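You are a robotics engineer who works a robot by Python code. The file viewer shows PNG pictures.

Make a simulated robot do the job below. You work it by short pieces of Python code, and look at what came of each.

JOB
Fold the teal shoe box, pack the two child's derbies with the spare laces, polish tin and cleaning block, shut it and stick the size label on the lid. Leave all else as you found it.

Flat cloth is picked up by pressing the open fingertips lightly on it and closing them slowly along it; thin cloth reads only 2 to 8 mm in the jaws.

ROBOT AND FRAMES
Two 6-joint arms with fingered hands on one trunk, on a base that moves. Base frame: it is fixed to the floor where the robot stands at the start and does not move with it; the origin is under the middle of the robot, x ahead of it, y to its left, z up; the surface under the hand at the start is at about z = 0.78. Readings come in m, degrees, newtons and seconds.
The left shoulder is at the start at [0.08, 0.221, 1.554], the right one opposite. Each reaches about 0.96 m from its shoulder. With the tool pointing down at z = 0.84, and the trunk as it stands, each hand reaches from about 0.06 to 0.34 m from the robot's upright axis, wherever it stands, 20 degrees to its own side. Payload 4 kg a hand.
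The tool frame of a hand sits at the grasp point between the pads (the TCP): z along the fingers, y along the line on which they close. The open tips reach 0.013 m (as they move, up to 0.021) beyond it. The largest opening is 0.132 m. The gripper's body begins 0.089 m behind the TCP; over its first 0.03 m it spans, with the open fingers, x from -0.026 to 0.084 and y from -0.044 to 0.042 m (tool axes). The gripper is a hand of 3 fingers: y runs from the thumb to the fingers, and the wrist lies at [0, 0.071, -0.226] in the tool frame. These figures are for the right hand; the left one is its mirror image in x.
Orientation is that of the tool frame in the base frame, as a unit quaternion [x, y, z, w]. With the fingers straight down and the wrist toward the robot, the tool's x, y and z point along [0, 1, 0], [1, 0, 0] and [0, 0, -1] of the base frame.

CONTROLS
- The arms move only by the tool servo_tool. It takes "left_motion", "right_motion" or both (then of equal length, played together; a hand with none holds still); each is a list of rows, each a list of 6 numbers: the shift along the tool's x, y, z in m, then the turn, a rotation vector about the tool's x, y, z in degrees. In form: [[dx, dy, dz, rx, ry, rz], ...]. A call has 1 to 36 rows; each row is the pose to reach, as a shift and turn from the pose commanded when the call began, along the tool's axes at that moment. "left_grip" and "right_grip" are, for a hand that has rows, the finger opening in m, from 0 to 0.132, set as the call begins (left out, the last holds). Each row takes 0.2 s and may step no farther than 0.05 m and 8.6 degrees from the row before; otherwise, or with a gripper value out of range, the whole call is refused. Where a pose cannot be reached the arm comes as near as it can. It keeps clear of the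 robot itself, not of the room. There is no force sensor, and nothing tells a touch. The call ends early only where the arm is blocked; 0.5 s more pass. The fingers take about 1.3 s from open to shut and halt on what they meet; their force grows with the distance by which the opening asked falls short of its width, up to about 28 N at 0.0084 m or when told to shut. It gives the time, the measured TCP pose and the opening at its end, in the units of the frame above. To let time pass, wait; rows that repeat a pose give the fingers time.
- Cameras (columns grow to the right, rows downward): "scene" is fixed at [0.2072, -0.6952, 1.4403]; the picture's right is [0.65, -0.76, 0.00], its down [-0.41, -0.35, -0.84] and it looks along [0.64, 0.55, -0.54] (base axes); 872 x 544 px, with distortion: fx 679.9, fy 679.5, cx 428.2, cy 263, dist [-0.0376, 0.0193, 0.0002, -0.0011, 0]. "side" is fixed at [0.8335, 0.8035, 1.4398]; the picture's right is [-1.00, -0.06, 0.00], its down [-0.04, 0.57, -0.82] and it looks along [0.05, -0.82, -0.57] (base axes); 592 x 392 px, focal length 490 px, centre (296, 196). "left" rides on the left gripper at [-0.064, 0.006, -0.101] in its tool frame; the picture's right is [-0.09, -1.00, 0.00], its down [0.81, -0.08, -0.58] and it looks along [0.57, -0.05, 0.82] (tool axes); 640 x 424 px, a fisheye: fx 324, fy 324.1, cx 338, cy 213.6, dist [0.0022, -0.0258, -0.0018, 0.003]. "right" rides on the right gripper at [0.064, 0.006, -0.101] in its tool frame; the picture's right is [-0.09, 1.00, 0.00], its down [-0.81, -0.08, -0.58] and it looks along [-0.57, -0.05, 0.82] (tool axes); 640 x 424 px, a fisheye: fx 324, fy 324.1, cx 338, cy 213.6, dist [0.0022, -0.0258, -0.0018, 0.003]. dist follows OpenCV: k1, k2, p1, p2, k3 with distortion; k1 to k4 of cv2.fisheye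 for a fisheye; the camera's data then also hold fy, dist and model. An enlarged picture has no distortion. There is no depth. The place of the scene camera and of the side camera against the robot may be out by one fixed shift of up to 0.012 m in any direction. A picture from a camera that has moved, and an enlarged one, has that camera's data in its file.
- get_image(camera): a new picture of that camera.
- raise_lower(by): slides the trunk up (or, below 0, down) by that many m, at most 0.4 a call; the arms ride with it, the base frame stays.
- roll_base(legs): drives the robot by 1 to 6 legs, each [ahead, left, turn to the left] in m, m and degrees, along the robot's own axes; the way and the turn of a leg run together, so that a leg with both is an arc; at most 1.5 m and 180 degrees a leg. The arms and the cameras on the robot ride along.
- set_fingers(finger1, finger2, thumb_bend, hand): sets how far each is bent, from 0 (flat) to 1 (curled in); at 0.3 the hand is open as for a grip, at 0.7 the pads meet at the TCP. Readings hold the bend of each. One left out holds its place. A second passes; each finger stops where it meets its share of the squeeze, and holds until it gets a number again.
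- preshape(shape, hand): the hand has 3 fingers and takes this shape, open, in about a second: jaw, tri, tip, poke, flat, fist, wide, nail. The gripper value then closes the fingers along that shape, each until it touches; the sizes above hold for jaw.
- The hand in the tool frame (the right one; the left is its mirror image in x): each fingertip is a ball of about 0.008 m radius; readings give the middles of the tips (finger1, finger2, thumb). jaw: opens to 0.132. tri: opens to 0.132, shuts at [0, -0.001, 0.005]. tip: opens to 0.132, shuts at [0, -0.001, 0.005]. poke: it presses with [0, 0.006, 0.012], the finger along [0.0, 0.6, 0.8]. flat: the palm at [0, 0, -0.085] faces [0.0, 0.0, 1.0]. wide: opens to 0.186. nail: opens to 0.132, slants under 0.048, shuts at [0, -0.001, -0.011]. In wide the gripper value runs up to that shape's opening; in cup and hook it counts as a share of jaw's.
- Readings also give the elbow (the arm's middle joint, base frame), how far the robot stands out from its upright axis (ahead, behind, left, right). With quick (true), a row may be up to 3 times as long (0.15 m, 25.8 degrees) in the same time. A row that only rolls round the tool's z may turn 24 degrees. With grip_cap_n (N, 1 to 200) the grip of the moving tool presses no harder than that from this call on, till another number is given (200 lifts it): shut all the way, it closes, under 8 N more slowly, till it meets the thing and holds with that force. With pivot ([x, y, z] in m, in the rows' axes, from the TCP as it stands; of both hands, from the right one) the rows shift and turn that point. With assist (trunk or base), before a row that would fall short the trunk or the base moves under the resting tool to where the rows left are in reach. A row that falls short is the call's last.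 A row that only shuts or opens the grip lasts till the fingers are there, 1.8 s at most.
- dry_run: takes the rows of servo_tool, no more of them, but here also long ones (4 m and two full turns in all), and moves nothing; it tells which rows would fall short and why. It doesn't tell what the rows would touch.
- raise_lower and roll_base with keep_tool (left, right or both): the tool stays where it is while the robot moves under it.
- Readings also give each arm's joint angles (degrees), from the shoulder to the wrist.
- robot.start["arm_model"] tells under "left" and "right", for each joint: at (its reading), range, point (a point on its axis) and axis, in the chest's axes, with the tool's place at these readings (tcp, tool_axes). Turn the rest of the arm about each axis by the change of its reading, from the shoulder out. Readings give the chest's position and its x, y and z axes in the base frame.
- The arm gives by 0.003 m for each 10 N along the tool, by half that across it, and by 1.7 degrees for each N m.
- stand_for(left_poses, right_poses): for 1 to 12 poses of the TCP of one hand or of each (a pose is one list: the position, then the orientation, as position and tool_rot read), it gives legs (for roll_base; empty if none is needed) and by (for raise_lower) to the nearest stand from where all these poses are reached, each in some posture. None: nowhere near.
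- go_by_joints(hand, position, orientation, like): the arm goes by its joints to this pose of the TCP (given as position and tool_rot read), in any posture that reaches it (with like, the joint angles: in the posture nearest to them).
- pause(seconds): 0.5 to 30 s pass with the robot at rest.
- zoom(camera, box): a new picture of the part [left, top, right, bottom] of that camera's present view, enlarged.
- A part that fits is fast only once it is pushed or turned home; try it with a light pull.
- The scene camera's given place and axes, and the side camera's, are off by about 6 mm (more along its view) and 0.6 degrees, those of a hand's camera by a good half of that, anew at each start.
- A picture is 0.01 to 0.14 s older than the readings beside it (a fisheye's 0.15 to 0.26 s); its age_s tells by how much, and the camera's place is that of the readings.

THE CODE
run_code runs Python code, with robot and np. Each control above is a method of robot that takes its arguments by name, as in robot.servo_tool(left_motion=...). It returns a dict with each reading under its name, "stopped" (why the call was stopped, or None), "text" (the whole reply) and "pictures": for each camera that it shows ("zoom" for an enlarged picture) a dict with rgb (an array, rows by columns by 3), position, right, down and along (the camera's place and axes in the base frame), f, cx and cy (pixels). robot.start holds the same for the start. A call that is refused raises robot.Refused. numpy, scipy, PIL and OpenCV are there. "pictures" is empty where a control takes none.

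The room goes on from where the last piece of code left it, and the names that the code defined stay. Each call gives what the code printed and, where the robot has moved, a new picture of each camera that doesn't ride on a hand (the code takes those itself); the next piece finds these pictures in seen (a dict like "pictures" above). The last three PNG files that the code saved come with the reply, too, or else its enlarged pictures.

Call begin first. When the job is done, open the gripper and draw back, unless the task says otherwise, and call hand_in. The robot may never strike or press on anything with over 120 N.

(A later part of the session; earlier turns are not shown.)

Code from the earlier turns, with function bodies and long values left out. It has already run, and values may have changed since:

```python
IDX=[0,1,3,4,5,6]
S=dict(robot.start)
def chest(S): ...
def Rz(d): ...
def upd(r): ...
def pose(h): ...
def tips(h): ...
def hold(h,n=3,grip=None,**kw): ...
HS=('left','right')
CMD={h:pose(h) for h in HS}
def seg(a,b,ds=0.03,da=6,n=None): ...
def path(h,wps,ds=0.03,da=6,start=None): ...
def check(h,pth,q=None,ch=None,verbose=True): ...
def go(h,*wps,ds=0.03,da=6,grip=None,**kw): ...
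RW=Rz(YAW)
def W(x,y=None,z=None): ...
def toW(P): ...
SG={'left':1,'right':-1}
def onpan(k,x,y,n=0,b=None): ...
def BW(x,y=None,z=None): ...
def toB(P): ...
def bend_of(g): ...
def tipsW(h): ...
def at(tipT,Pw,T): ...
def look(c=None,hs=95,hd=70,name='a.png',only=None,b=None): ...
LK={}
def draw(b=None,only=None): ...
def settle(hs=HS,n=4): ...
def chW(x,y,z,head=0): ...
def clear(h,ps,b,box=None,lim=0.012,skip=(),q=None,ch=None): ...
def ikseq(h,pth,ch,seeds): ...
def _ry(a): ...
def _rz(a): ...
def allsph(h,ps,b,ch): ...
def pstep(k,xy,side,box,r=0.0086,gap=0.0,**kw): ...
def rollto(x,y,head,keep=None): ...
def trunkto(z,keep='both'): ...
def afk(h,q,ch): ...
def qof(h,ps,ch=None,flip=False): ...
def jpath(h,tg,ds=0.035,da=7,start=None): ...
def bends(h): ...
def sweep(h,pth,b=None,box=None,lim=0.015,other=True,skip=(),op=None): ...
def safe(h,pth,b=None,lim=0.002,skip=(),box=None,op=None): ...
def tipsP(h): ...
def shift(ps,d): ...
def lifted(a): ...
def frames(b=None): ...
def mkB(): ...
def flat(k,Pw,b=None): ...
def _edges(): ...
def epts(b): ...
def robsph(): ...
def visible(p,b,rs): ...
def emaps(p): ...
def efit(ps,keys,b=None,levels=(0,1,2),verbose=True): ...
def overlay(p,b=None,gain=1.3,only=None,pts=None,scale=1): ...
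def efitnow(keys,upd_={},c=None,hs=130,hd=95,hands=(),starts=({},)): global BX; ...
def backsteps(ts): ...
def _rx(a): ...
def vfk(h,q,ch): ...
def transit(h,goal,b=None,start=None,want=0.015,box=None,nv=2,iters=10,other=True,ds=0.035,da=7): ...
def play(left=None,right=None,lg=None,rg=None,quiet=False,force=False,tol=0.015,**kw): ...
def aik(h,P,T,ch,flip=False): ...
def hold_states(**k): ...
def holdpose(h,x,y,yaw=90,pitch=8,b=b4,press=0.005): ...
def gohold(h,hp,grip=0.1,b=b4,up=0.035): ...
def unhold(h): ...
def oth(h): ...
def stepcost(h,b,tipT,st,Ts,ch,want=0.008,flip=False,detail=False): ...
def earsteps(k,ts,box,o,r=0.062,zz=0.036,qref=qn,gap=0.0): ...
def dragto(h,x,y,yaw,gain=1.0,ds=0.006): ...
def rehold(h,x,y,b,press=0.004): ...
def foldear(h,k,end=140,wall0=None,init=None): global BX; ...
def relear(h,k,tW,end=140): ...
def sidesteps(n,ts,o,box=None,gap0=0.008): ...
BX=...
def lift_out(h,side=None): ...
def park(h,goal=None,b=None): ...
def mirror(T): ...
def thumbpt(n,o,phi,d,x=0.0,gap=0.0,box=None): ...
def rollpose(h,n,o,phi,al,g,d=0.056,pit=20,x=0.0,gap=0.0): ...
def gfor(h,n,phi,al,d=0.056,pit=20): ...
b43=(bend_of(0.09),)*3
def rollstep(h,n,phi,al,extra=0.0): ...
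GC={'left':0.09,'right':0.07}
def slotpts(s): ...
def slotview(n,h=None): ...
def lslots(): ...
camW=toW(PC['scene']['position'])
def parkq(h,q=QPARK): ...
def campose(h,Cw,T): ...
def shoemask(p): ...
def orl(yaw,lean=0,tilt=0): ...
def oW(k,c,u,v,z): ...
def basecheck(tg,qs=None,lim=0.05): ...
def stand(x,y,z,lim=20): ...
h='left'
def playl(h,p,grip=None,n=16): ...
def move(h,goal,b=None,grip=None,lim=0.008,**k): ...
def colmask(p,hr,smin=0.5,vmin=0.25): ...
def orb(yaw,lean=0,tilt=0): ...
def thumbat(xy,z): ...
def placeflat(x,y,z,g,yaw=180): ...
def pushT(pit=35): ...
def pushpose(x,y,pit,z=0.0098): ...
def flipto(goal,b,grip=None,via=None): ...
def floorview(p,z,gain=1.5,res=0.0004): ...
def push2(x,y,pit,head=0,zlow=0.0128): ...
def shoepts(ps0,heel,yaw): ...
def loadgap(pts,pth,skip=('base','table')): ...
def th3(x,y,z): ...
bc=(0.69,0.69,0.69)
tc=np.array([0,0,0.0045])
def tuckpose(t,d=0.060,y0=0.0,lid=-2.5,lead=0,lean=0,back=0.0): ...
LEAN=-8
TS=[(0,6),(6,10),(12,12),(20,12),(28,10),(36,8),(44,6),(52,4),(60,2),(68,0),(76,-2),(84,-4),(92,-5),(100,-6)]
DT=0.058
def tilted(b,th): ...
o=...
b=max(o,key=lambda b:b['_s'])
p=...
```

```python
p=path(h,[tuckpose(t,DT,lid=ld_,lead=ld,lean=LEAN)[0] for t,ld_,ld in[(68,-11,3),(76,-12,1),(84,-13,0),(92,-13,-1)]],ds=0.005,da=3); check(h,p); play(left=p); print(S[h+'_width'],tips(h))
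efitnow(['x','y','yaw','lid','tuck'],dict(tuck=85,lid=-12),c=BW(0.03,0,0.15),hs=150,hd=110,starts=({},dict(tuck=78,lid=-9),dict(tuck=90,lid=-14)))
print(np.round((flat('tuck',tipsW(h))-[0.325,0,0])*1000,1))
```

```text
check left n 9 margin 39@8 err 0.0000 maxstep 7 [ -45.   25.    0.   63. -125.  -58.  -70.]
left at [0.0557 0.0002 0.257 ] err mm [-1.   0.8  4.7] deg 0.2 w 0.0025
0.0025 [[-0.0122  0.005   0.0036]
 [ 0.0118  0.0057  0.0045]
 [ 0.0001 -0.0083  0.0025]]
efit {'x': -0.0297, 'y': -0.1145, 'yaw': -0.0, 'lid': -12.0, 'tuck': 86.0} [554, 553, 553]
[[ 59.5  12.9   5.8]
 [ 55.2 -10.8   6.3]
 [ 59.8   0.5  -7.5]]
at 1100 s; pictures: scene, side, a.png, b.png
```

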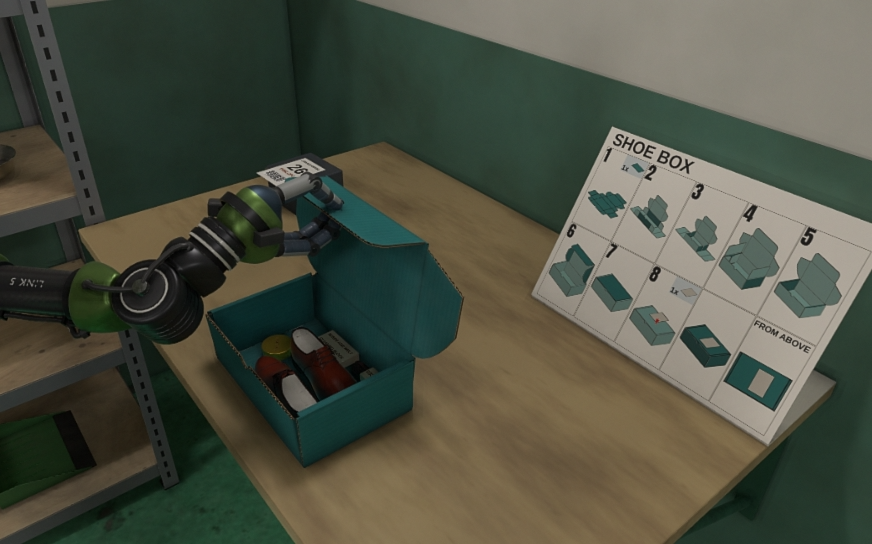

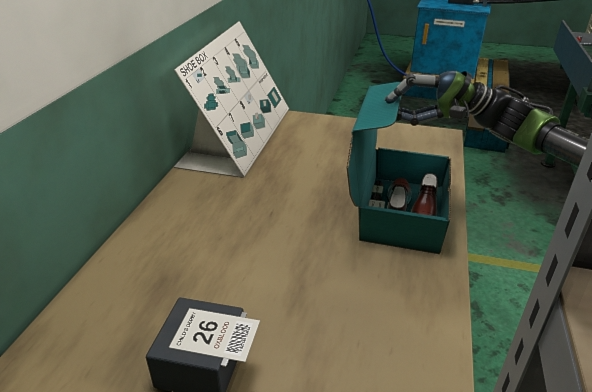

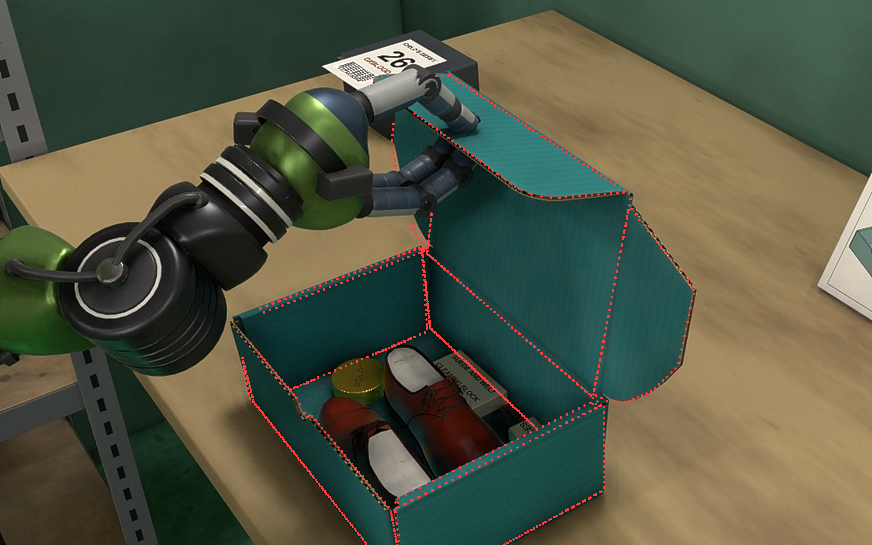

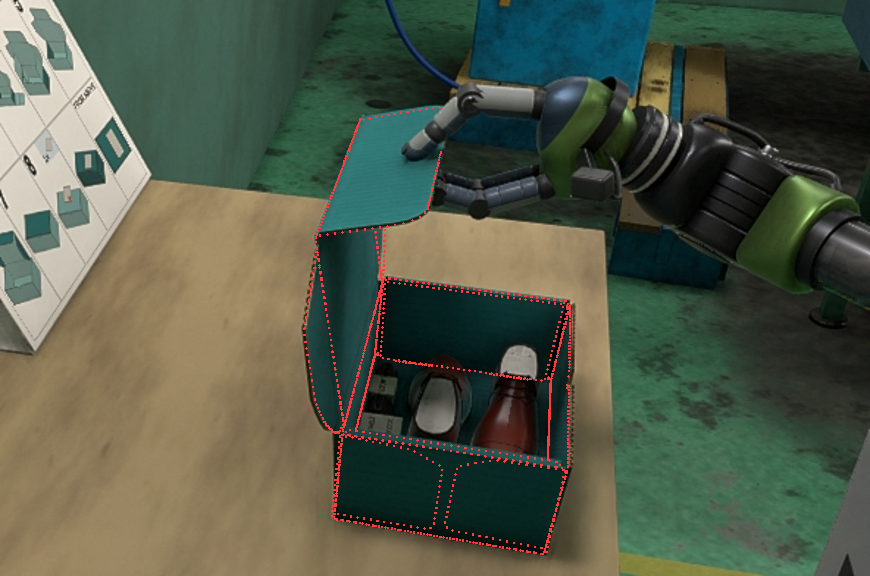

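```python
p=path(h,[tuckpose(t,DT,lid=ld_,lead=ld,lean=LEAN)[0] for t,ld_,ld in[(100,-14,-2),(107,-14,-3)]],ds=0.005,da=3); check(h,p); play(left=p)
efitnow(['x','y','yaw','lid','tuck'],dict(tuck=102,lid=-13),c=BW(0.03,0,0.15),hs=150,hd=110)
p=path(h,[tuckpose(t,DT,lid=ld_,lead=ld,lean=LEAN)[0] for t,ld_,ld in[(95,-12,-2),(82,-8,0),(70,-5,0)]],ds=0.006,da=3); play(left=p)
hold(h,5,0.05); GC[h]=0.05; print('free err',((pose(h)[0]-CMD[h][0])@RW*1000).round(1))
go(h,(CMD[h][0]-CMD[h][1][:,2]*0.06,None),ds=0.015)
efitnow(['x','y','yaw','lid','tuck'],dict(tuck=66,lid=-4),c=BW(0.03,0,0.15),hs=150,hd=110,starts=({},dict(tuck=60),dict(tuck=72)))
```

```text
check left n 5 margin 23@4 err 0.0000 maxstep 6 [ -44.   31.    0.   42. -141.  -75.  -52.]
left at [0.0579 0.0001 0.2388] err mm [-0.4  0.7  2.2] deg 0.5 w 0.0025
efit {'x': -0.0292, 'y': -0.1148, 'yaw': -0.0, 'lid': -13.3, 'tuck': 102.4} score 520
left at [0.0404 0.0004 0.2708] err mm [1.1 1.  0.6] deg 0.7 w 0.0023
free err [1.4 0.9 0.2]
left at [-0.0132 -0.0082  0.2962] err mm [1.3 0.8 0.9] deg 0.3 w 0.0508
efit {'x': -0.0282, 'y': -0.1143, 'yaw': 0.0, 'lid': -6.4, 'tuck': 65.9} [574, 574, 574]
at 1108 s; pictures: scene, side, a.png, b.png
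```

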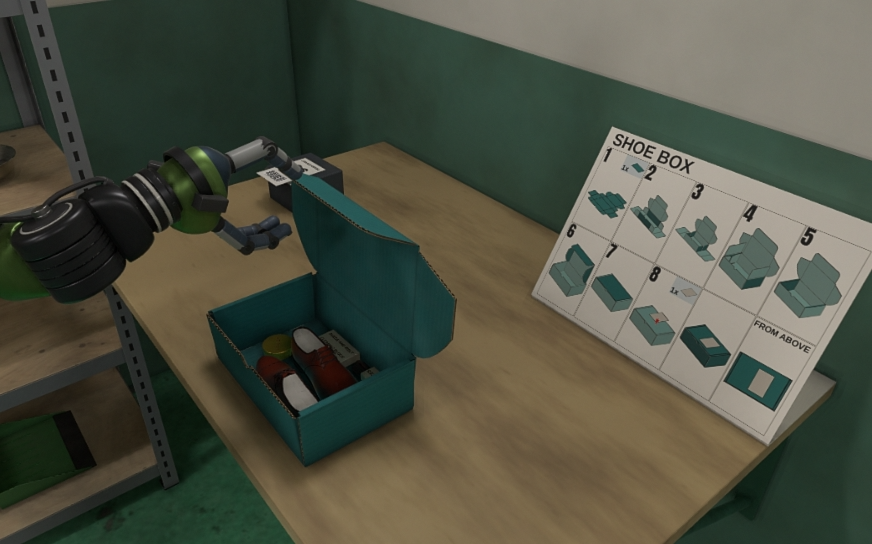

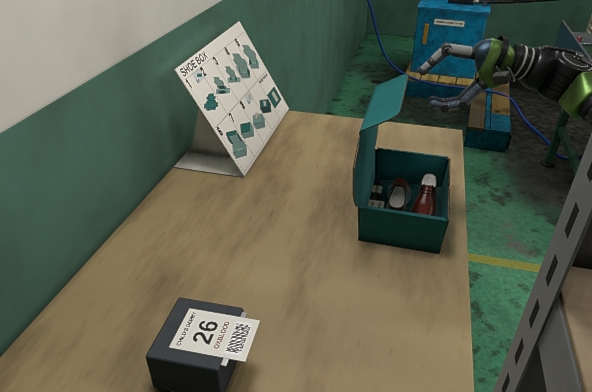

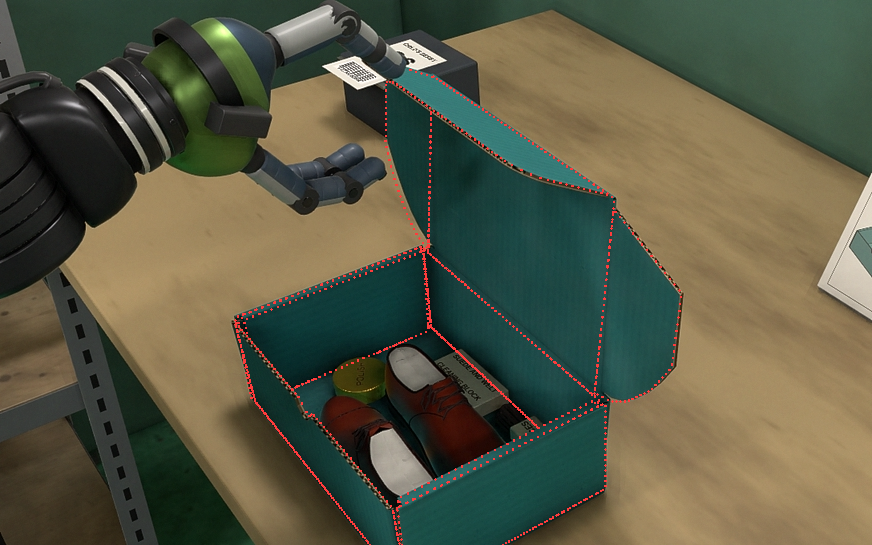

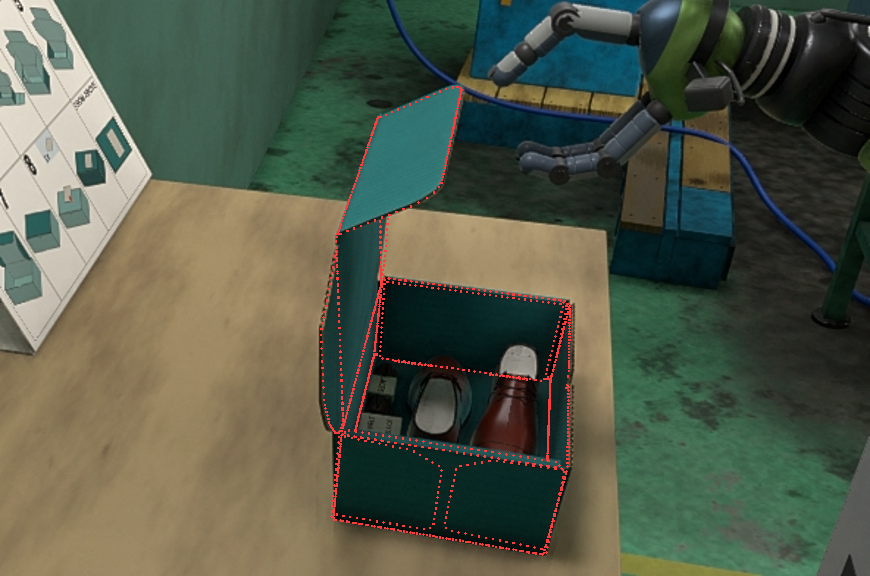

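```python
def flappose(h,a,lid,psi,mis=0,r=0.116,w=0.054,back=0.0,box=None):
    n='L' if h=='left' else 'R'; s=SG[h]; b=dict(box or BX,lid=lid,dL=a,dR=a)
    p=W(onpan('d'+n,0.165+r,s*(0.117+w),0,b)); R,_=frames(dict(b,**{'d'+n:a+mis}))['d'+n]
    z=RW@(-R[:,0]*np.cos(np.radians(psi))-s*R[:,1]*np.sin(np.radians(psi))); y=RW@-R[:,2]; T=np.c_[np.cross(y,z),y,z]
    return at(tc,p-z*back,T),b
res=[]
for psi in(30,40,50,60):
  seq=[(0,-6,psi,15),(20,-5,psi,10),(45,-3,psi,5),(70,0,psi,0),(92,3,psi,-5),(92,20,psi-5,-5),(92,38,psi-10,-5),(92,55,psi-15,-5)]
  for cx in(-0.66,-0.60,-0.54,-0.48):
    for cz in(0.5,0.58,0.66,0.74):
        ch=chW(cx,BX['y'],cz,0); Q=[qof('left',flappose('left',*v)[0],ch) for v in seq]
        qq=np.array([q for q,m in Q]); mm=[round(min(m,-q[5]-10)) for q,m in Q]; res.append((min(mm),psi,cx,cz,mm,qq[0][IDX].round().astype(int).tolist(),qq[-1][IDX].round().astype(int).tolist()))
res.sort(key=lambda r:-r[0])
for r in res[:14]: print(r)
```

```text
(-7, 50, -0.6, 0.66, [-7, -7, 8, 30, 23, 24, 21, 21], [12, 53, 22, 46, -122, -6], [-7, -16, 81, 120, -41, -40])
(-7, 50, -0.54, 0.74, [-7, -4, 12, 22, 24, 22, 22, 22], [14, 39, 34, 44, -122, -8], [-10, -15, 62, 136, -50, -61])
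(-9, 40, -0.54, 0.74, [-9, -6, 8, 23, 22, 21, 23, 21], [11, 38, 42, 40, -124, 1], [-10, -20, 75, 123, -38, -41])
(-10, 40, -0.6, 0.66, [-10, -9, 4, 23, 22, 22, 21, 21], [10, 51, 31, 41, -125, 4], [-7, -19, 90, 100, -35, -14])
(-11, 30, -0.54, 0.74, [-11, -8, 4, 23, 23, 23, 23, 21], [8, 38, 46, 34, -126, 8], [-10, -22, 85, 102, -32, -13])
(-11, 60, -0.54, 0.74, [-11, -2, 14, 19, 22, 23, 23, 20], [16, 48, 12, 45, -116, -23], [-9, -7, 45, 143, -65, -76])
(-12, 30, -0.6, 0.66, [-12, -12, -1, 16, 30, 23, 23, 21], [7, 51, 34, 35, -127, 10], [-8, -19, 98, 77, -35, 15])
(-12, 60, -0.66, 0.5, [-12, -9, 7, 26, 28, 22, 22, 23], [13, 69, 12, 57, -127, -2], [-5, -13, 100, 104, -38, -21])
(-13, 50, -0.66, 0.5, [-13, -12, 2, 18, 29, 22, 22, 24], [11, 70, 16, 52, -128, 5], [-6, -15, 108, 83, -36, 6])
(-14, 60, -0.6, 0.66, [-14, -5, 12, 26, 22, 23, 21, 22], [15, 56, 12, 49, -120, -16], [-7, -12, 69, 132, -51, -59])
(-14, 60, -0.48, 0.74, [-14, -7, 11, 11, 23, 21, 21, 16], [18, 26, 52, 53, -129, -9], [-14, -15, 51, 148, -64, -80])
(-15, 50, -0.48, 0.74, [-15, -8, 9, 15, 23, 20, 21, 19], [15, 25, 60, 48, -130, 0], [-15, -22, 67, 144, -49, -67])
(-16, 40, -0.66, 0.5, [-14, -16, -4, 11, 25, 25, 23, 23], [9, 71, 17, 45, -129, 10], [-6, -14, 114, 63, -41, 32])
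(-17, 40, -0.48, 0.74, [-17, -10, 6, 19, 21, 21, 20, 18], [12, 24, 65, 43, -132, 7], [-15, -27, 79, 133, -37, -49])
at 1108 s; pictures: none, as the robot has not moved
```

```python
res=[]
for psi in(15,25,35,45,55):
  for mis in(15,25):
    for cx in np.arange(-0.62,-0.36,0.03):
      for cz in(0.68,0.72,0.76,0.80):
        ch=chW(cx,BX['y'],cz,0); Q=[qof('left',flappose('left',*v)[0],ch) for v in[(0,-6,psi,mis),(15,-6,psi,mis-5),(35,-5,psi,mis-10)]]
        mm=[round(m) for q,m in Q]; res.append((min(mm),psi,mis,round(cx,2),cz,mm,Q[0][0][IDX].round().astype(int).tolist()))
res.sort(key=lambda r:-r[0])
for r in res[:8]: print(r)
print([r for r in res if r[2]==15][:3])
def flip180(ps): return at(tc,ps[0]+ps[1]@tc,ps[1]@Rz(180))
res=[]
for psi in(30,45,60):
  for cx in(-0.66,-0.60,-0.54,-0.48):
    for cz in(0.5,0.58,0.66,0.74):
        ch=chW(cx,BX['y'],cz,0); Q=[qof('left',flip180(flappose('left',*v)[0]),ch) for v in[(0,-6,psi,12),(20,-5,psi,8),(45,-3,psi,0),(70,0,psi,-8),(90,0,psi,-18)]]
        mm=[round(min(m,-q[5]-10)) for q,m in Q]; res.append((min(mm),psi,cx,cz,mm,[q[IDX].round().astype(int).tolist() for q,m in Q[::2]]))
res.sort(key=lambda r:-r[0])
for r in res[:8]: print(r)
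```

```text
(4, 55, 25, np.float64(-0.53), 0.8, [4, 6, 16], [16, 37, 26, 49, -109, -13])
(3, 55, 25, np.float64(-0.56), 0.76, [3, 4, 15], [15, 39, 29, 51, -112, -8])
(2, 45, 25, np.float64(-0.53), 0.8, [2, 4, 14], [13, 33, 38, 44, -113, -1])
(1, 35, 25, np.float64(-0.53), 0.8, [1, 2, 11], [10, 33, 43, 39, -114, 8])
(1, 55, 25, np.float64(-0.59), 0.72, [1, 2, 13], [15, 43, 28, 52, -114, -4])
(0, 45, 25, np.float64(-0.56), 0.76, [0, 2, 12], [13, 37, 38, 46, -115, 3])
(0, 55, 25, np.float64(-0.62), 0.68, [0, 1, 12], [14, 50, 22, 53, -114, -3])
(0, 55, 25, np.float64(-0.5), 0.8, [0, 3, 15], [17, 27, 44, 50, -115, -7])
[(-2, 35, 15, np.float64(-0.53), 0.8, [2, -2, 4], [9, 43, 24, 32, -113, -5]), (-3, 25, 15, np.float64(-0.53), 0.8, [0, -3, 2], [6, 41, 31, 27, -115, 3]), (-3, 45, 15, np.float64(-0.5), 0.8, [-3, -3, 5], [13, 34, 36, 39, -118, -9])]
(19, 45, -0.66, 0.5, [19, 35, 36, 30, 27], [[9, 38, 83, 31, -78, -153], [0, 22, 111, -4, -79, -119], [-16, 18, 115, -39, -88, -90]])
(19, 45, -0.6, 0.5, [21, 32, 24, 19, 21], [[11, 30, 97, 31, -84, -151], [0, 14, 123, -4, -83, -120], [-19, 11, 126, -41, -92, -91]])
(19, 60, -0.66, 0.5, [19, 37, 34, 27, 28], [[13, 34, 81, 45, -71, -153], [3, 14, 113, 4, -64, -114], [-16, 9, 119, -41, -72, -76]])
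(15, 30, -0.54, 0.58, [15, 29, 23, 19, 16], [[6, 19, 106, 18, -86, -157], [-5, 7, 124, -14, -87, -124], [-22, 5, 124, -43, -99, -94]])
(15, 45, -0.6, 0.58, [15, 33, 31, 20, 16], [[11, 25, 91, 32, -75, -157], [0, 7, 116, -4, -70, -118], [-19, 3, 119, -41, -81, -82]])
(15, 60, -0.6, 0.5, [23, 36, 23, 17, 15], [[15, 26, 95, 45, -76, -149], [4, 6, 124, 5, -67, -114], [-19, 1, 129, -43, -75, -76]])
(15, 60, -0.54, 0.58, [16, 31, 21, 17, 15], [[17, 13, 100, 48, -72, -156], [5, -9, 126, 6, -53, -117], [-23, -14, 128, -49, -67, -62]])
(14, 30, -0.66, 0.5, [16, 28, 24, 20, 14], [[5, 42, 83, 17, -85, -156], [-4, 30, 105, -13, -91, -126], [-17, 27, 108, -40, -101, -101]])
at 1108 s; pictures: none, as the robot has not moved
```

```python
print('phase 1')
ch=chW(-0.63,BX['y'],0.52,0)
for v in[(0,-6,50,10),(20,-5,50,8),(45,-3,50,0),(70,-2,50,-8),(92,-2,50,-20)]:
    (pl,b),(pr,_)=flappose('left',*v),flappose('right',*v); pl,pr=flip180(pl),flip180(pr); q,m=qof('left',pl,ch); A=allsph('left',pl,bc,ch); Bq=allsph('right',pr,bc,ch)
    print(v,q[IDX].round().astype(int),round(m),round(qof('right',pr,ch)[1]),clear('left',pl,bc,b,0.03,q=q,ch=ch,skip=('dL',)),round(1000*(np.linalg.norm(A[:,None,:3]-Bq[None,:,:3],axis=2)-A[:,3:]-Bq[None,:,3]).min()))
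print('phase 2')
res=[]
for psi in(30,35,40,45):
  seq=[(56,-4,psi,8),(75,-2,psi,3),(92,0,psi,-3),(92,15,psi,-3),(92,30,psi,-3),(92,42,psi,-3),(92,52,psi,-3)]
  for cx in(-0.72,-0.69,-0.66,-0.63,-0.60,-0.57):
    for cz in(0.5,0.54,0.58,0.62,0.66,0.70):
        ch=chW(cx,BX['y'],cz,0); Q=[qof('left',flappose('left',*v)[0],ch) for v in seq]
        qq=np.array([q for q,m in Q]); mm=[round(min(m,-q[5]-10)) for q,m in Q]; res.append((min(mm),psi,cx,cz,mm,np.abs(np.diff(qq,axis=0)).max().round(),qq[0][IDX].round().astype(int).tolist(),qq[-1][IDX].round().astype(int).tolist()))
res.sort(key=lambda r:-r[0])
for r in res[:8]: print(r)
for psi in(30,35,40,45):
  for v in [(56,-4,psi,8),(92,0,psi,-3),(92,52,psi,-3)]:
    pl,b=flappose('left',*v); print(v,toB(pl[0]).round(3),clear('left',pl,bc,b,0.025,skip=('dL',)),'| open',clear('left',pl,(0.62,)*3,b,0.012,skip=('dL',)))
```

```text
phase 1
(0, -6, 50, 10) [  12   32   87   38  -77 -155] 17 17 {} 306
(20, -5, 50, 8) [   8   22  104   20  -74 -136] 36 36 {} 296
(45, -3, 50, 0) [   1   14  117   -1  -73 -117] 30 30 {} 262
(70, -2, 50, -8) [-10  10 121 -26 -78 -97] 26 26 {} 187
(92, -2, 50, -20) [-17  11 120 -39 -85 -85] 27 27 {} 80
phase 2
(24, 40, -0.72, 0.7, [26, 38, 50, 36, 24, 24, 25], np.float64(41.0), [5, 32, 61, 53, -89, 47], [-5, 8, 47, 130, -49, -53])
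(23, 35, -0.72, 0.7, [23, 35, 45, 41, 24, 23, 29], np.float64(39.0), [5, 35, 58, 51, -92, 50], [-5, 5, 55, 122, -43, -42])
(22, 40, -0.72, 0.66, [22, 34, 45, 36, 23, 22, 25], np.float64(39.0), [5, 32, 68, 53, -93, 52], [-5, 2, 62, 122, -43, -42])
(22, 45, -0.72, 0.66, [24, 37, 50, 32, 22, 22, 29], np.float64(41.0), [6, 30, 70, 56, -91, 48], [-5, 5, 55, 130, -49, -53])
(22, 45, -0.69, 0.66, [22, 36, 48, 24, 22, 22, 22], np.float64(41.0), [7, 24, 78, 56, -93, 51], [-6, 0, 61, 129, -48, -52])
(21, 30, -0.72, 0.7, [21, 32, 42, 47, 26, 23, 25], np.float64(36.0), [4, 38, 54, 48, -94, 54], [-5, 3, 61, 113, -39, -29])
(21, 35, -0.69, 0.7, [21, 33, 44, 29, 21, 22, 22], np.float64(39.0), [5, 29, 68, 51, -94, 53], [-6, 0, 61, 122, -42, -41])
(21, 40, -0.69, 0.7, [23, 36, 48, 26, 22, 21, 24], np.float64(41.0), [6, 26, 70, 53, -92, 50], [-6, 2, 54, 130, -48, -52])
(56, -4, 30, 8) [0.044 0.148 0.207] {'tuck': (25, 'th.1')} | open {}
(92, 0, 30, -3) [0.026 0.115 0.204] {'tuck': (11, 'th.1')} | open {'tuck': (11, 'th.1')}
(92, 52, 30, -3) [-0.047  0.115  0.114] {'F': (24, 'th.2'), 'tuck': (11, 'th.1'), 'eFL': (13, 'f2.3tip'), 'oL': (8, 'f2.3tip'), 'sL': (7, 'f2.3tip'), 'iL': (9, 'f2.3tip')} | open {'tuck': (11, 'th.1'), 'oL': (10, 'f2.3tip'), 'sL': (9, 'f2.3tip')}
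(56, -4, 35, 8) [0.043 0.148 0.207] {} | open {}
(92, 0, 35, -3) [0.025 0.115 0.204] {'tuck': (17, 'th.1')} | open {}
(92, 52, 35, -3) [-0.047  0.115  0.114] {'F': (20, 'th.2'), 'tuck': (17, 'th.1'), 'eFL': (12, 'f2.3tip'), 'oL': (8, 'f2.3'), 'sL': (7, 'f2.3tip'), 'iL': (8, 'f2.3tip')} | open {'oL': (10, 'f2.3tip'), 'sL': (9, 'f2.3tip')}
(56, -4, 40, 8) [0.043 0.148 0.207] {} | open {}
(92, 0, 40, -3) [0.025 0.115 0.204] {'tuck': (23, 'th.1')} | open {}
(92, 52, 40, -3) [-0.047  0.115  0.113] {'F': (16, 'th.1'), 'tuck': (23, 'th.1'), 'eFL': (12, 'f2.3'), 'oL': (8, 'f2.3'), 'sL': (7, 'f2.3'), 'iL': (8, 'f2.3tip')} | open {'oL': (10, 'f2.3tip'), 'sL': (9, 'f2.3tip')}
(56, -4, 45, 8) [0.043 0.149 0.207] {} | open {}
(92, 0, 45, -3) [0.025 0.115 0.204] {} | open {}
(92, 52, 45, -3) [-0.047  0.115  0.113] {'F': (12, 'th.1'), 'eFL': (12, 'f2.3'), 'oL': (8, 'f2.3'), 'sL': (6, 'f2.3'), 'iL': (9, 'f2.3tip')} | open {'oL': (10, 'f2.3tip'), 'sL': (9, 'f2.3tip')}
at 1108 s; pictures: none, as the robot has not moved
```

```python
PSI=50; cs=(-0.63,BX['y'],0.52); b04=(bend_of(0.04),)*3
def f1pose(h,a,lid,mis,back=0.0): return flip180(flappose(h,a,lid,PSI,mis,back=back)[0])
# left hand out to the side first
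move('left',(W(-0.08,0.30,0.30),orl(215,0,10)),lim=0.015,want=0.025)
q=np.array(S['right_joint angles'],float); q2=np.array([60,25,0,100,30,-75,-150.]); q1=q.copy(); q1[6]=-150; q1[5]=-75
P,T=vfk('right',np.array([q1,q2]),chest(S)); print(toW(P))
stand(cs[0]-0.02,cs[1],0.60)
P,T=vfk('right',np.array([q1,q2]),chest(S)); p=jpath('right',[(P[0],T[0]),(P[1],T[1])]); safe('right',p,lim=0.03)
print('scene cam gap',min((np.linalg.norm(toW(A[:,:3])-camW,axis=1)-A[:,3]).min() for A in [allsph('right',x,b43,chest(S)) for x in p]))
playl('right',p,0.04)
stand(*cs)
for h_ in HS:
    ap=f1pose(h_,0,BX['lid'],6,0.05); move(h_,ap,b04,grip=0.04,lim=0.008,want=0.02)
settle(HS,2)
efitnow(['x','y','yaw','lid','tuck','dL','dR'],c=BW(0.03,0,0.15),hs=170,hd=120,hands=HS)
```

```text
sweep left n 13 mg 13 {}
left at [-0.0496  0.4172  0.3015] err mm [2.  2.9 1.5] deg 0.2 w 0.0508
[[-0.4289 -0.7973  0.3989]
 [-0.1598 -0.6322  0.2869]]
basecheck {}
roll None [-0.6556 -0.1137  0.6002] [0.0346, 0.0192, -11.6]
sweep right n 45 mg 19 {}
scene cam gap 0.13349446049340746
right at [-0.1338 -0.6501  0.2882] err mm [-2.6 -2.2  1.7] deg 0.3 w 0.0399
basecheck {}
roll None [-0.6359 -0.1154  0.6008] [0.0545, 0.0154, -11.5]
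basecheck {}
trunk None [-0.6347 -0.1175  0.5206]
sweep left n 10 mg 13 {}
left at [0.0954 0.2141 0.2325] err mm [ 0.8  1.6 -2.5] deg 0.3 w 0.0389
sweep right n 15 mg 13 {}
right at [ 0.093  -0.2086  0.2354] err mm [-1.6  3.9  0.4] deg 0.3 w 0.0399
settle {'left': [0.0, 0.2, -1.4], 'right': [-1.7, 1.7, -0.1]}
efit {'x': -0.0297, 'y': -0.1148, 'yaw': -0.6, 'lid': -6.4, 'tuck': 64.9, 'dL': 0.9, 'dR': -0.9} score 816
at 1138 s; pictures: scene, side, a.png, b.png, c.png
```

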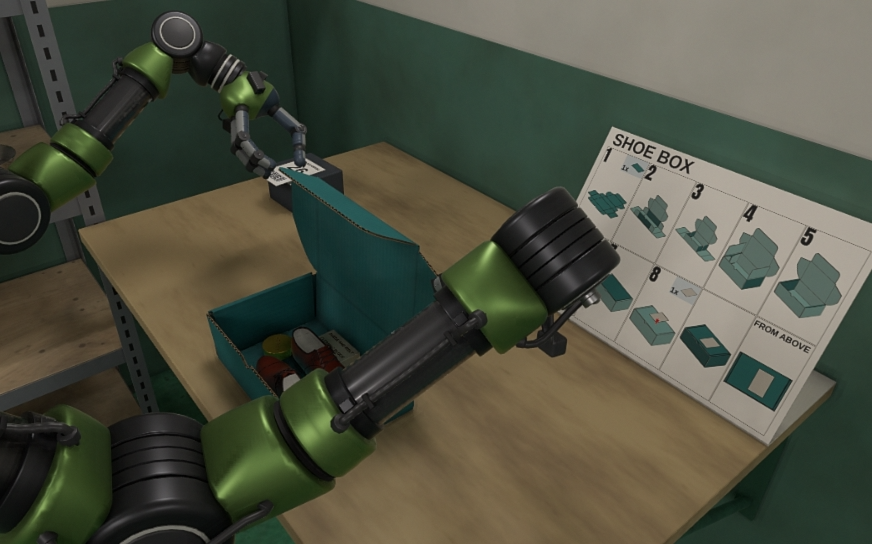

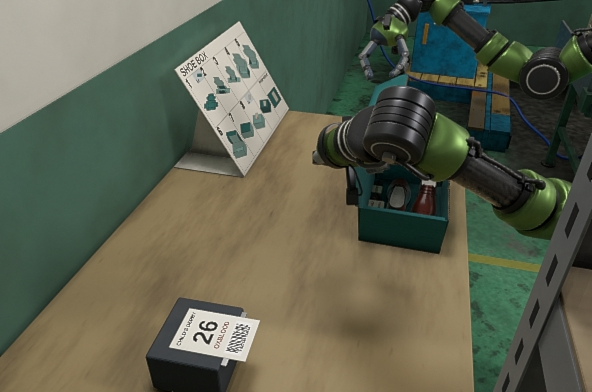

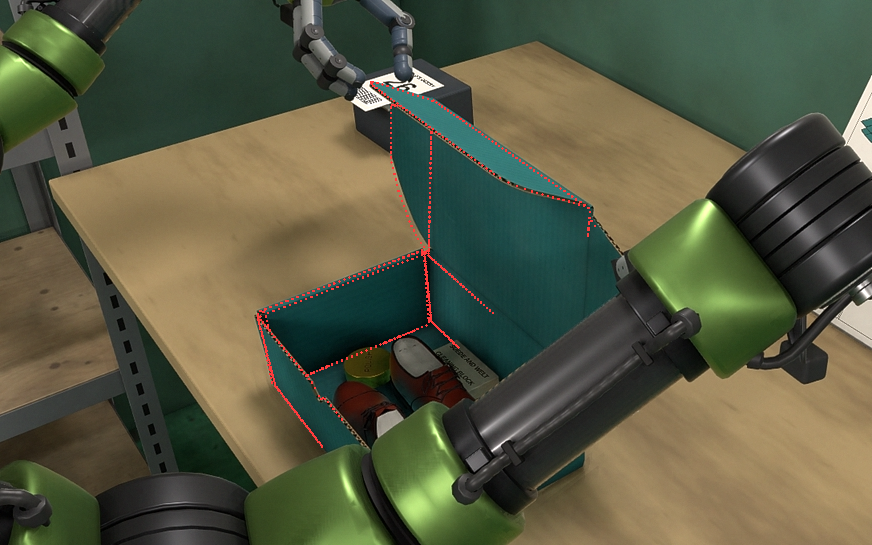

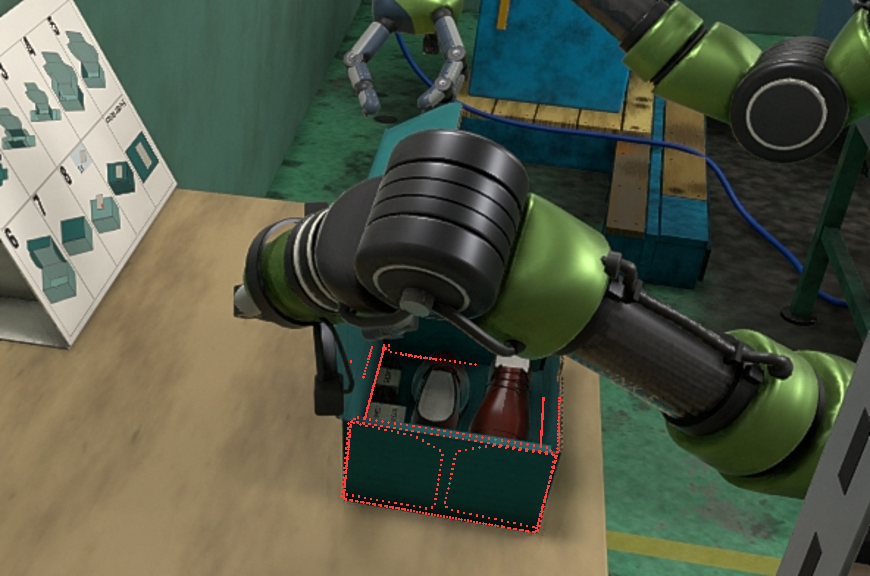

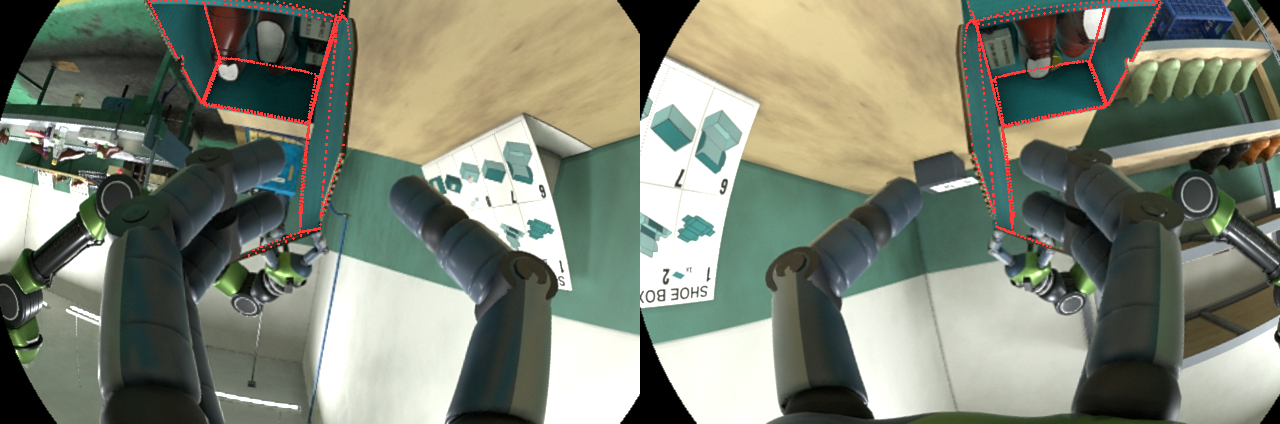

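```python
BX.update(x=-0.0283,y=-0.1146,yaw=0.0,lid=-6.6,tuck=65.5,dL=0,dR=0)
def both(fn,seq,ds=0.006,da=4,**k):
    ps={}; n=[]
    for h_ in HS: ps[h_]=[CMD[h_]]+[fn(h_,*v) for v in seq]
    out={h_:[] for h_ in HS}
    for i in range(len(seq)):
        m=max(len(seg(ps[h_][i],ps[h_][i+1],ds,da)) for h_ in HS)
        for h_ in HS: out[h_]+=seg(ps[h_][i],ps[h_][i+1],n=m)
    play(left=out['left'],right=out['right'],**k)
def grip2(g,n=6,**k):
    upd(robot.servo_tool(left_motion=[[0]*6]*n,right_motion=[[0]*6]*n,left_grip=g,right_grip=g,**k)); GC.update(left=g,right=g); print('w',S['left_width'],S['right_width'])
def onflap():
    for h_,n_ in(('left','dL'),('right','dR')): print(h_,np.round((flat(n_,tipsW(h_))*[1,SG[h_],1]-[0.165,0.117,0])*1000,1).tolist())
both(f1pose,[(0,-6.6,6,0.025),(0,-6.6,4,0)],ds=0.012); grip2(0.0,grip_cap_n=200); onflap()
both(f1pose,[(4,-6.6,10),(10,-7,12),(18,-7.5,12),(28,-8,10),(38,-8,7),(48,-8,3)]); print(S['left_width'],S['right_width'])
efitnow(['x','y','yaw','lid','dL','dR'],dict(dL=45,dR=45,lid=-6),c=BW(0.03,0,0.15),hs=170,hd=120,hands=HS,starts=({},dict(dL=35,dR=35,lid=-2))); onflap()
```

```text
left at [0.0947 0.1741 0.2028] err mm [-0.7 -0.3  0.3] deg 0.3 w 0.0389
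right at [ 0.0976 -0.1744  0.2024] err mm [ 2.2  0.  -0.1] deg 0.3 w 0.0399
w 0.0 0.0002
left [[106.4, 60.7, 5.6], [124.3, 45.3, 7.2], [116.2, 56.2, -7.7]]
right [[106.7, 60.9, 4.6], [125.2, 46.1, 5.7], [116.6, 55.3, -8.9]]
left at [0.0557 0.1575 0.2075] err mm [-0.5  2.2 -0.6] deg 0.1 w 0.0
right at [ 0.0557 -0.1547  0.2085] err mm [-0.5  0.6  0.4] deg 0.3 w 0.0006
0.0 0.0006
efit {'x': -0.0253, 'y': -0.1133, 'yaw': -0.1, 'lid': -5.8, 'dL': 46.4, 'dR': 45.2} [680, 680]
left [[107.7, 61.4, 5.7], [125.8, 46.5, 6.5], [116.8, 57.3, -8.1]]
right [[108.5, 60.5, 7.8], [127.0, 45.2, 8.7], [118.3, 55.1, -5.3]]
at 1147 s; pictures: scene, side, a.png, b.png, c.png
```

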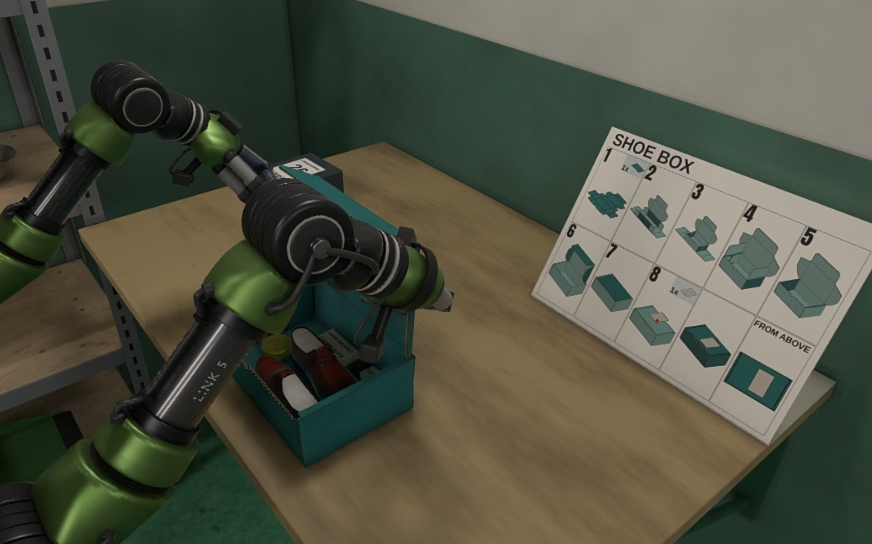

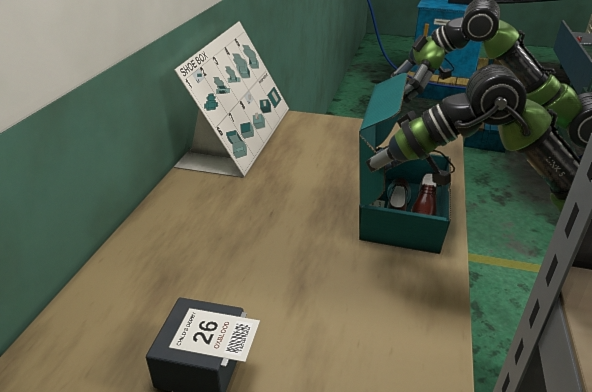

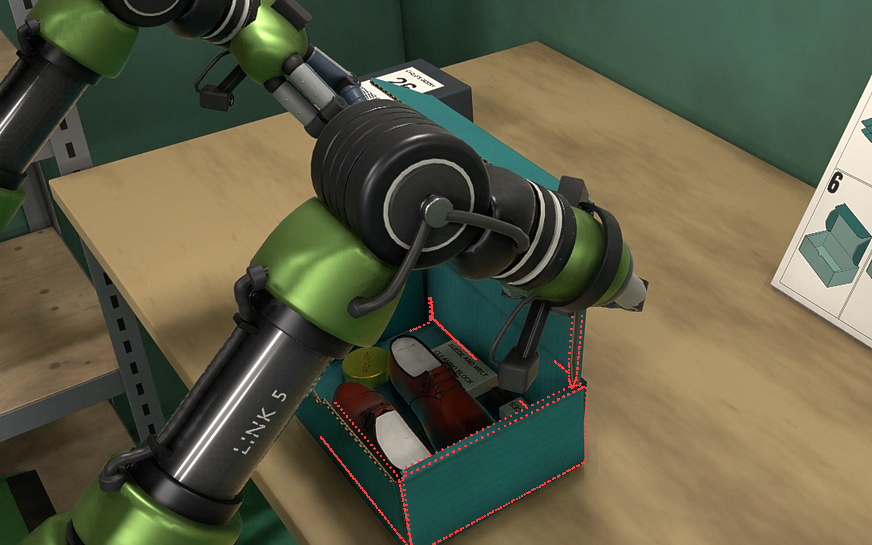

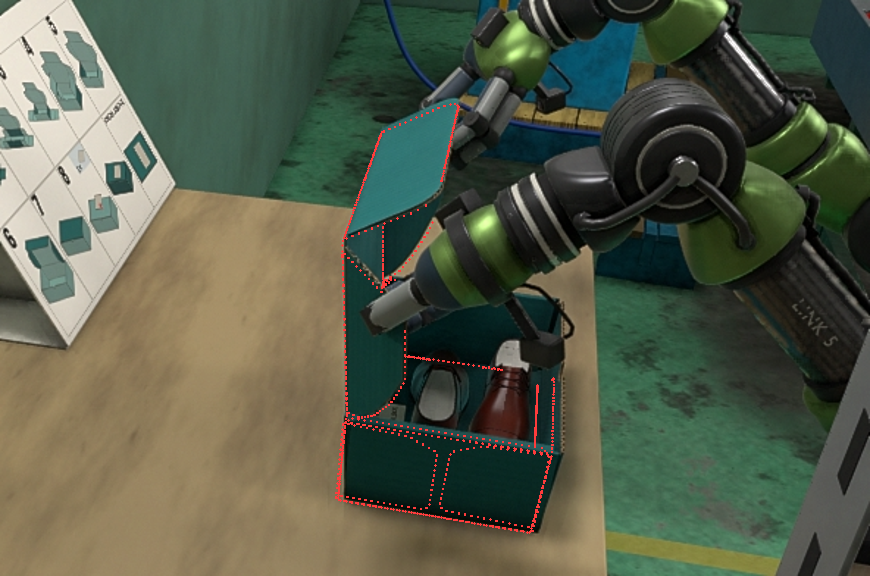

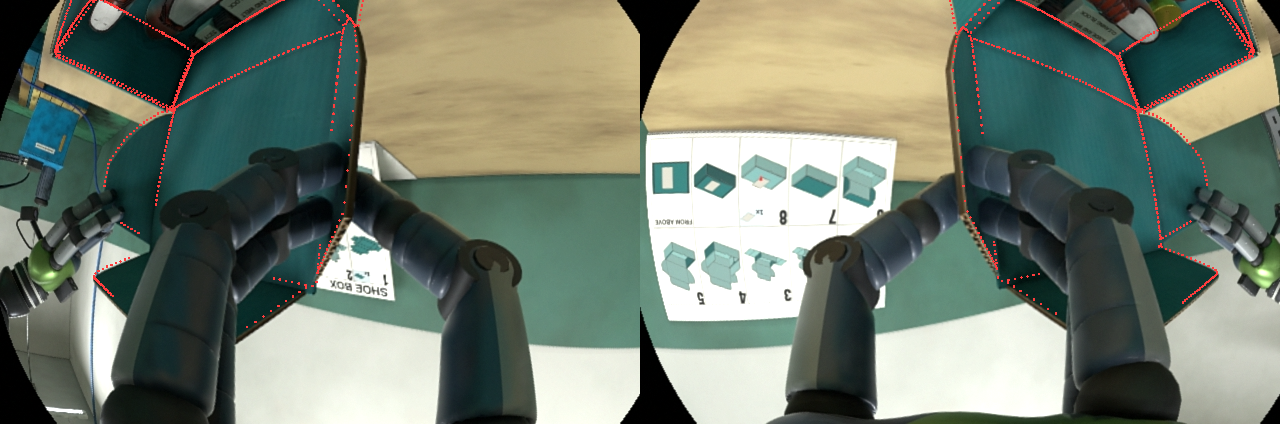

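```python
BX.update(x=-0.0283,y=-0.1146,yaw=0.0)
both(f1pose,[(58,-7.5,-1),(68,-7,-6),(78,-6.5,-11),(89,-6,-17)]); print(S['left_width'],S['right_width'])
efitnow(['lid','dL','dR'],dict(dL=87,dR=87,lid=-5),c=BW(0.03,0,0.15),hs=170,hd=120,hands=HS); onflap()
both(f1pose,[(72,-6,-7),(54,-6,0)]); grip2(0.045,5)
both(f1pose,[(53,-6,0,0.055)],ds=0.015)
efitnow(['lid','dL','dR'],dict(dL=52,dR=52,lid=-5),c=BW(0.03,0,0.15),hs=170,hd=120,hands=HS,starts=({},dict(dL=46,dR=46),dict(dL=58,dR=58)))
```

```text
left at [0.0378 0.1213 0.2088] err mm [0.3 2.3 0.2] deg 0.4 w 0.0
right at [ 0.0382 -0.1214  0.211 ] err mm [ 0.8 -2.4  2.4] deg 0.6 w 0.0002
0.0 0.0002
efit {'lid': -6.4, 'dL': 88.0, 'dR': 84.9} score 685
left [[105.5, 62.8, 3.5], [125.6, 48.3, 4.4], [116.3, 54.5, -10.3]]
right [[107.9, 62.5, 6.9], [128.2, 48.1, 8.7], [118.9, 54.0, -5.4]]
left at [0.0476 0.149  0.2073] err mm [-0.6 -1.8 -0.2] deg 0.2 w 0.0
right at [ 0.0493 -0.1517  0.2083] err mm [ 1.  -0.9  0.8] deg 0.3 w 0.0002
w 0.0457 0.0445
left at [0.0177 0.1765 0.2457] err mm [-1.3 -0.4 -0.4] deg 0.2 w 0.0457
right at [ 0.019  -0.1762  0.2455] err mm [-0.   0.8 -0.6] deg 0.4 w 0.0445
efit {'lid': -6.0, 'dL': 54.8, 'dR': 54.0} [731, 731, 731]
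at 1155 s; pictures: scene, side, a.png, b.png, c.png
```

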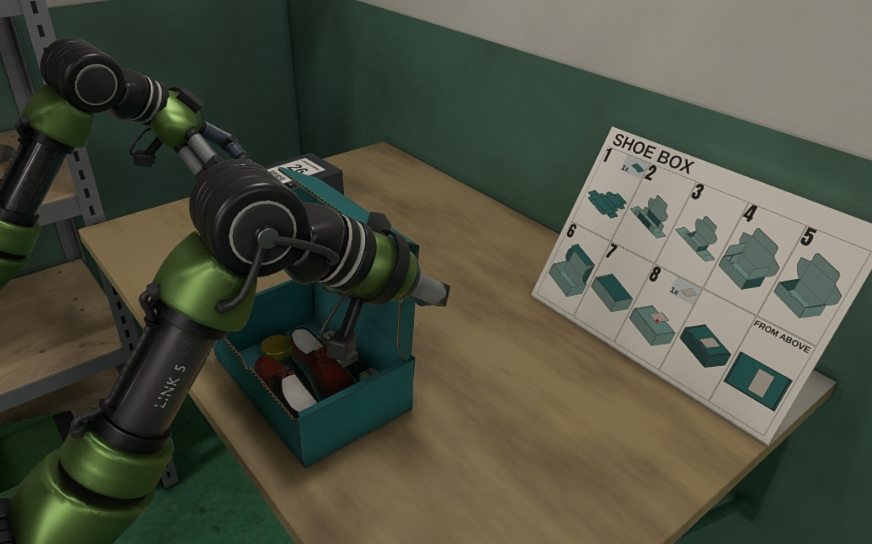

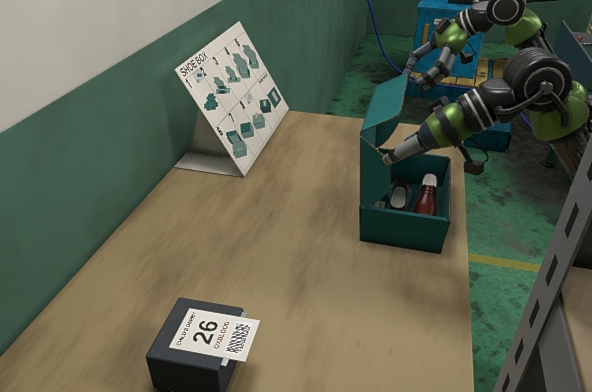

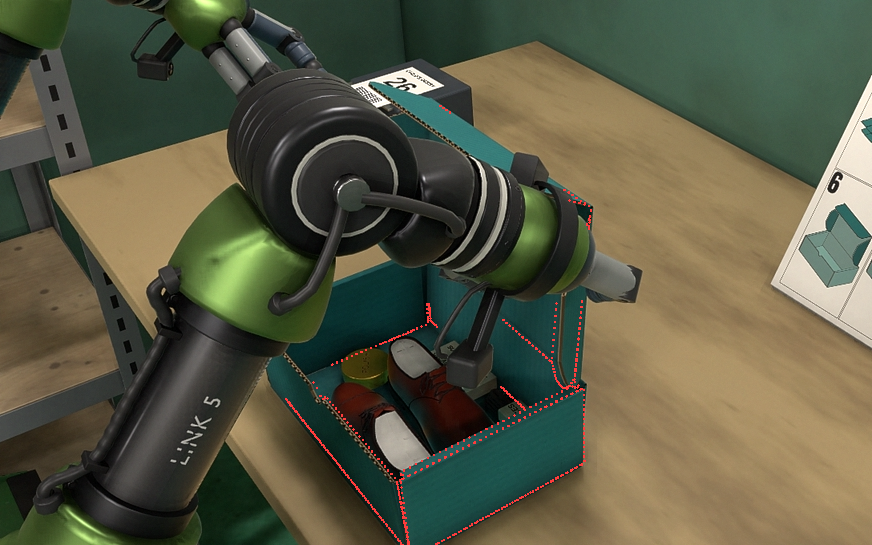

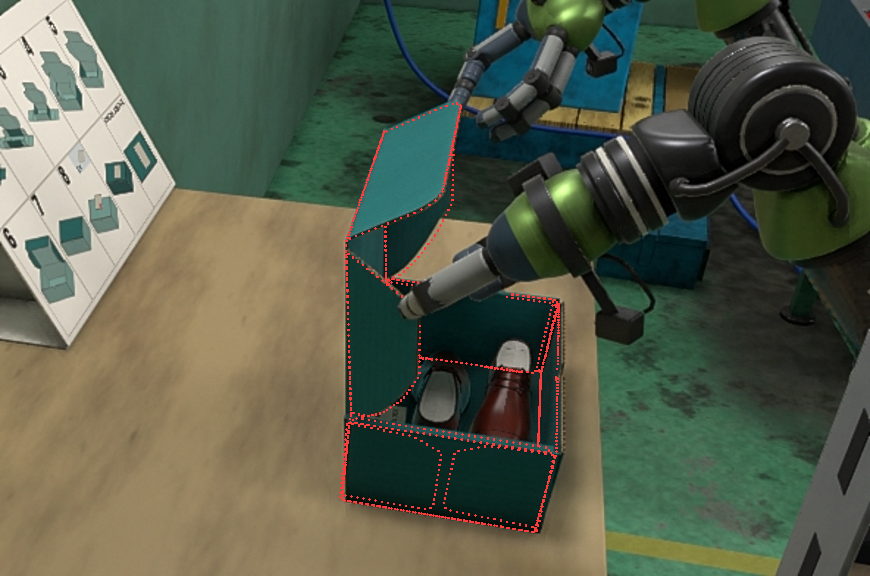

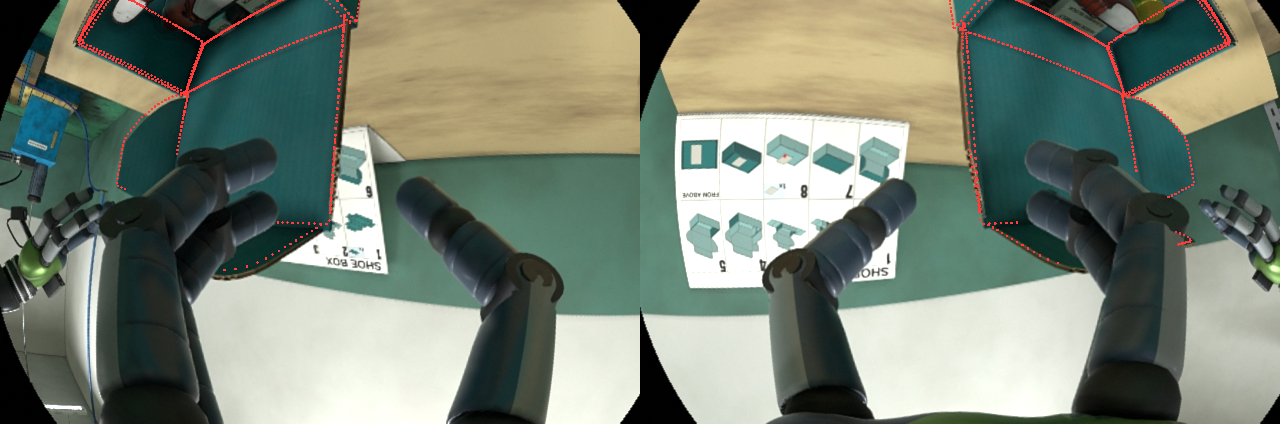

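```python
both(lambda h_,*v: shift(f1pose(h_,53,-6,0,0.055),[-0.03,SG[h_]*0.07,0.02]),[()],ds=0.025)
stand(-0.71,BX['y'],0.68)
PS2=36
def f2pose(h,a,lid,mis,back=0.0,psi=None): return flappose(h,a,lid,psi or PS2,mis,back=back)[0]
for h_ in HS:
    goal=shift(f2pose(h_,54,-6,6,0.06),[-0.04,SG[h_]*0.06,0.03]); move(h_,goal,b04,grip=0.04,lim=0.02,want=0.03)
efitnow(['x','y','yaw','F','lid','tuck','dL','dR'],c=BW(0.03,0,0.12),hs=150,hd=110,hands=HS)
```

```text
left at [-0.0126  0.2443  0.2657] err mm [-1.7 -2.7 -0.4] deg 0.4 w 0.0457
right at [-0.0094 -0.247   0.2664] err mm [ 1.6 -0.1  0.3] deg 0.2 w 0.0445
basecheck {}
trunk None [-0.6362 -0.1135  0.6787]
basecheck {}
roll None [-0.7138 -0.1157  0.6781] [-0.0288, 0.028, -11.5]
Traceback (most recent call last):
  File "code184", line 6, in <module>
    goal=shift(f2pose(h_,54,-6,6,0.06),[-0.04,SG[h_]*0.06,0.03]); move(h_,goal,b04,grip=0.04,lim=0.02,want=0.03)
                                                                  ~~~~^^^^^^^^^^^^^^^^^^^^^^^^^^^^^^^^^^^^^^^^^^
  File "code131", line 5, in move
    b=b or bends(h); p=transit(h,goal,b,iters=14,**k); safe(h,p,b,lim=lim); playl(h,p,grip)
                       ~~~~~~~^^^^^^^^^^^^^^^^^^^^^^^
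  File "code58", line 14, in transit
    if m<0: raise Halt('goal out of reach %s'%qb.round())
            ^^^^^^^^^^^^^^^^^^^^^^^^^^^^^^^^^^^^^^^^^^^^^
Halt: goal out of reach [  14.   31.    0.   83.   57. -115.   61.]
at 1161 s; pictures: scene, side
```

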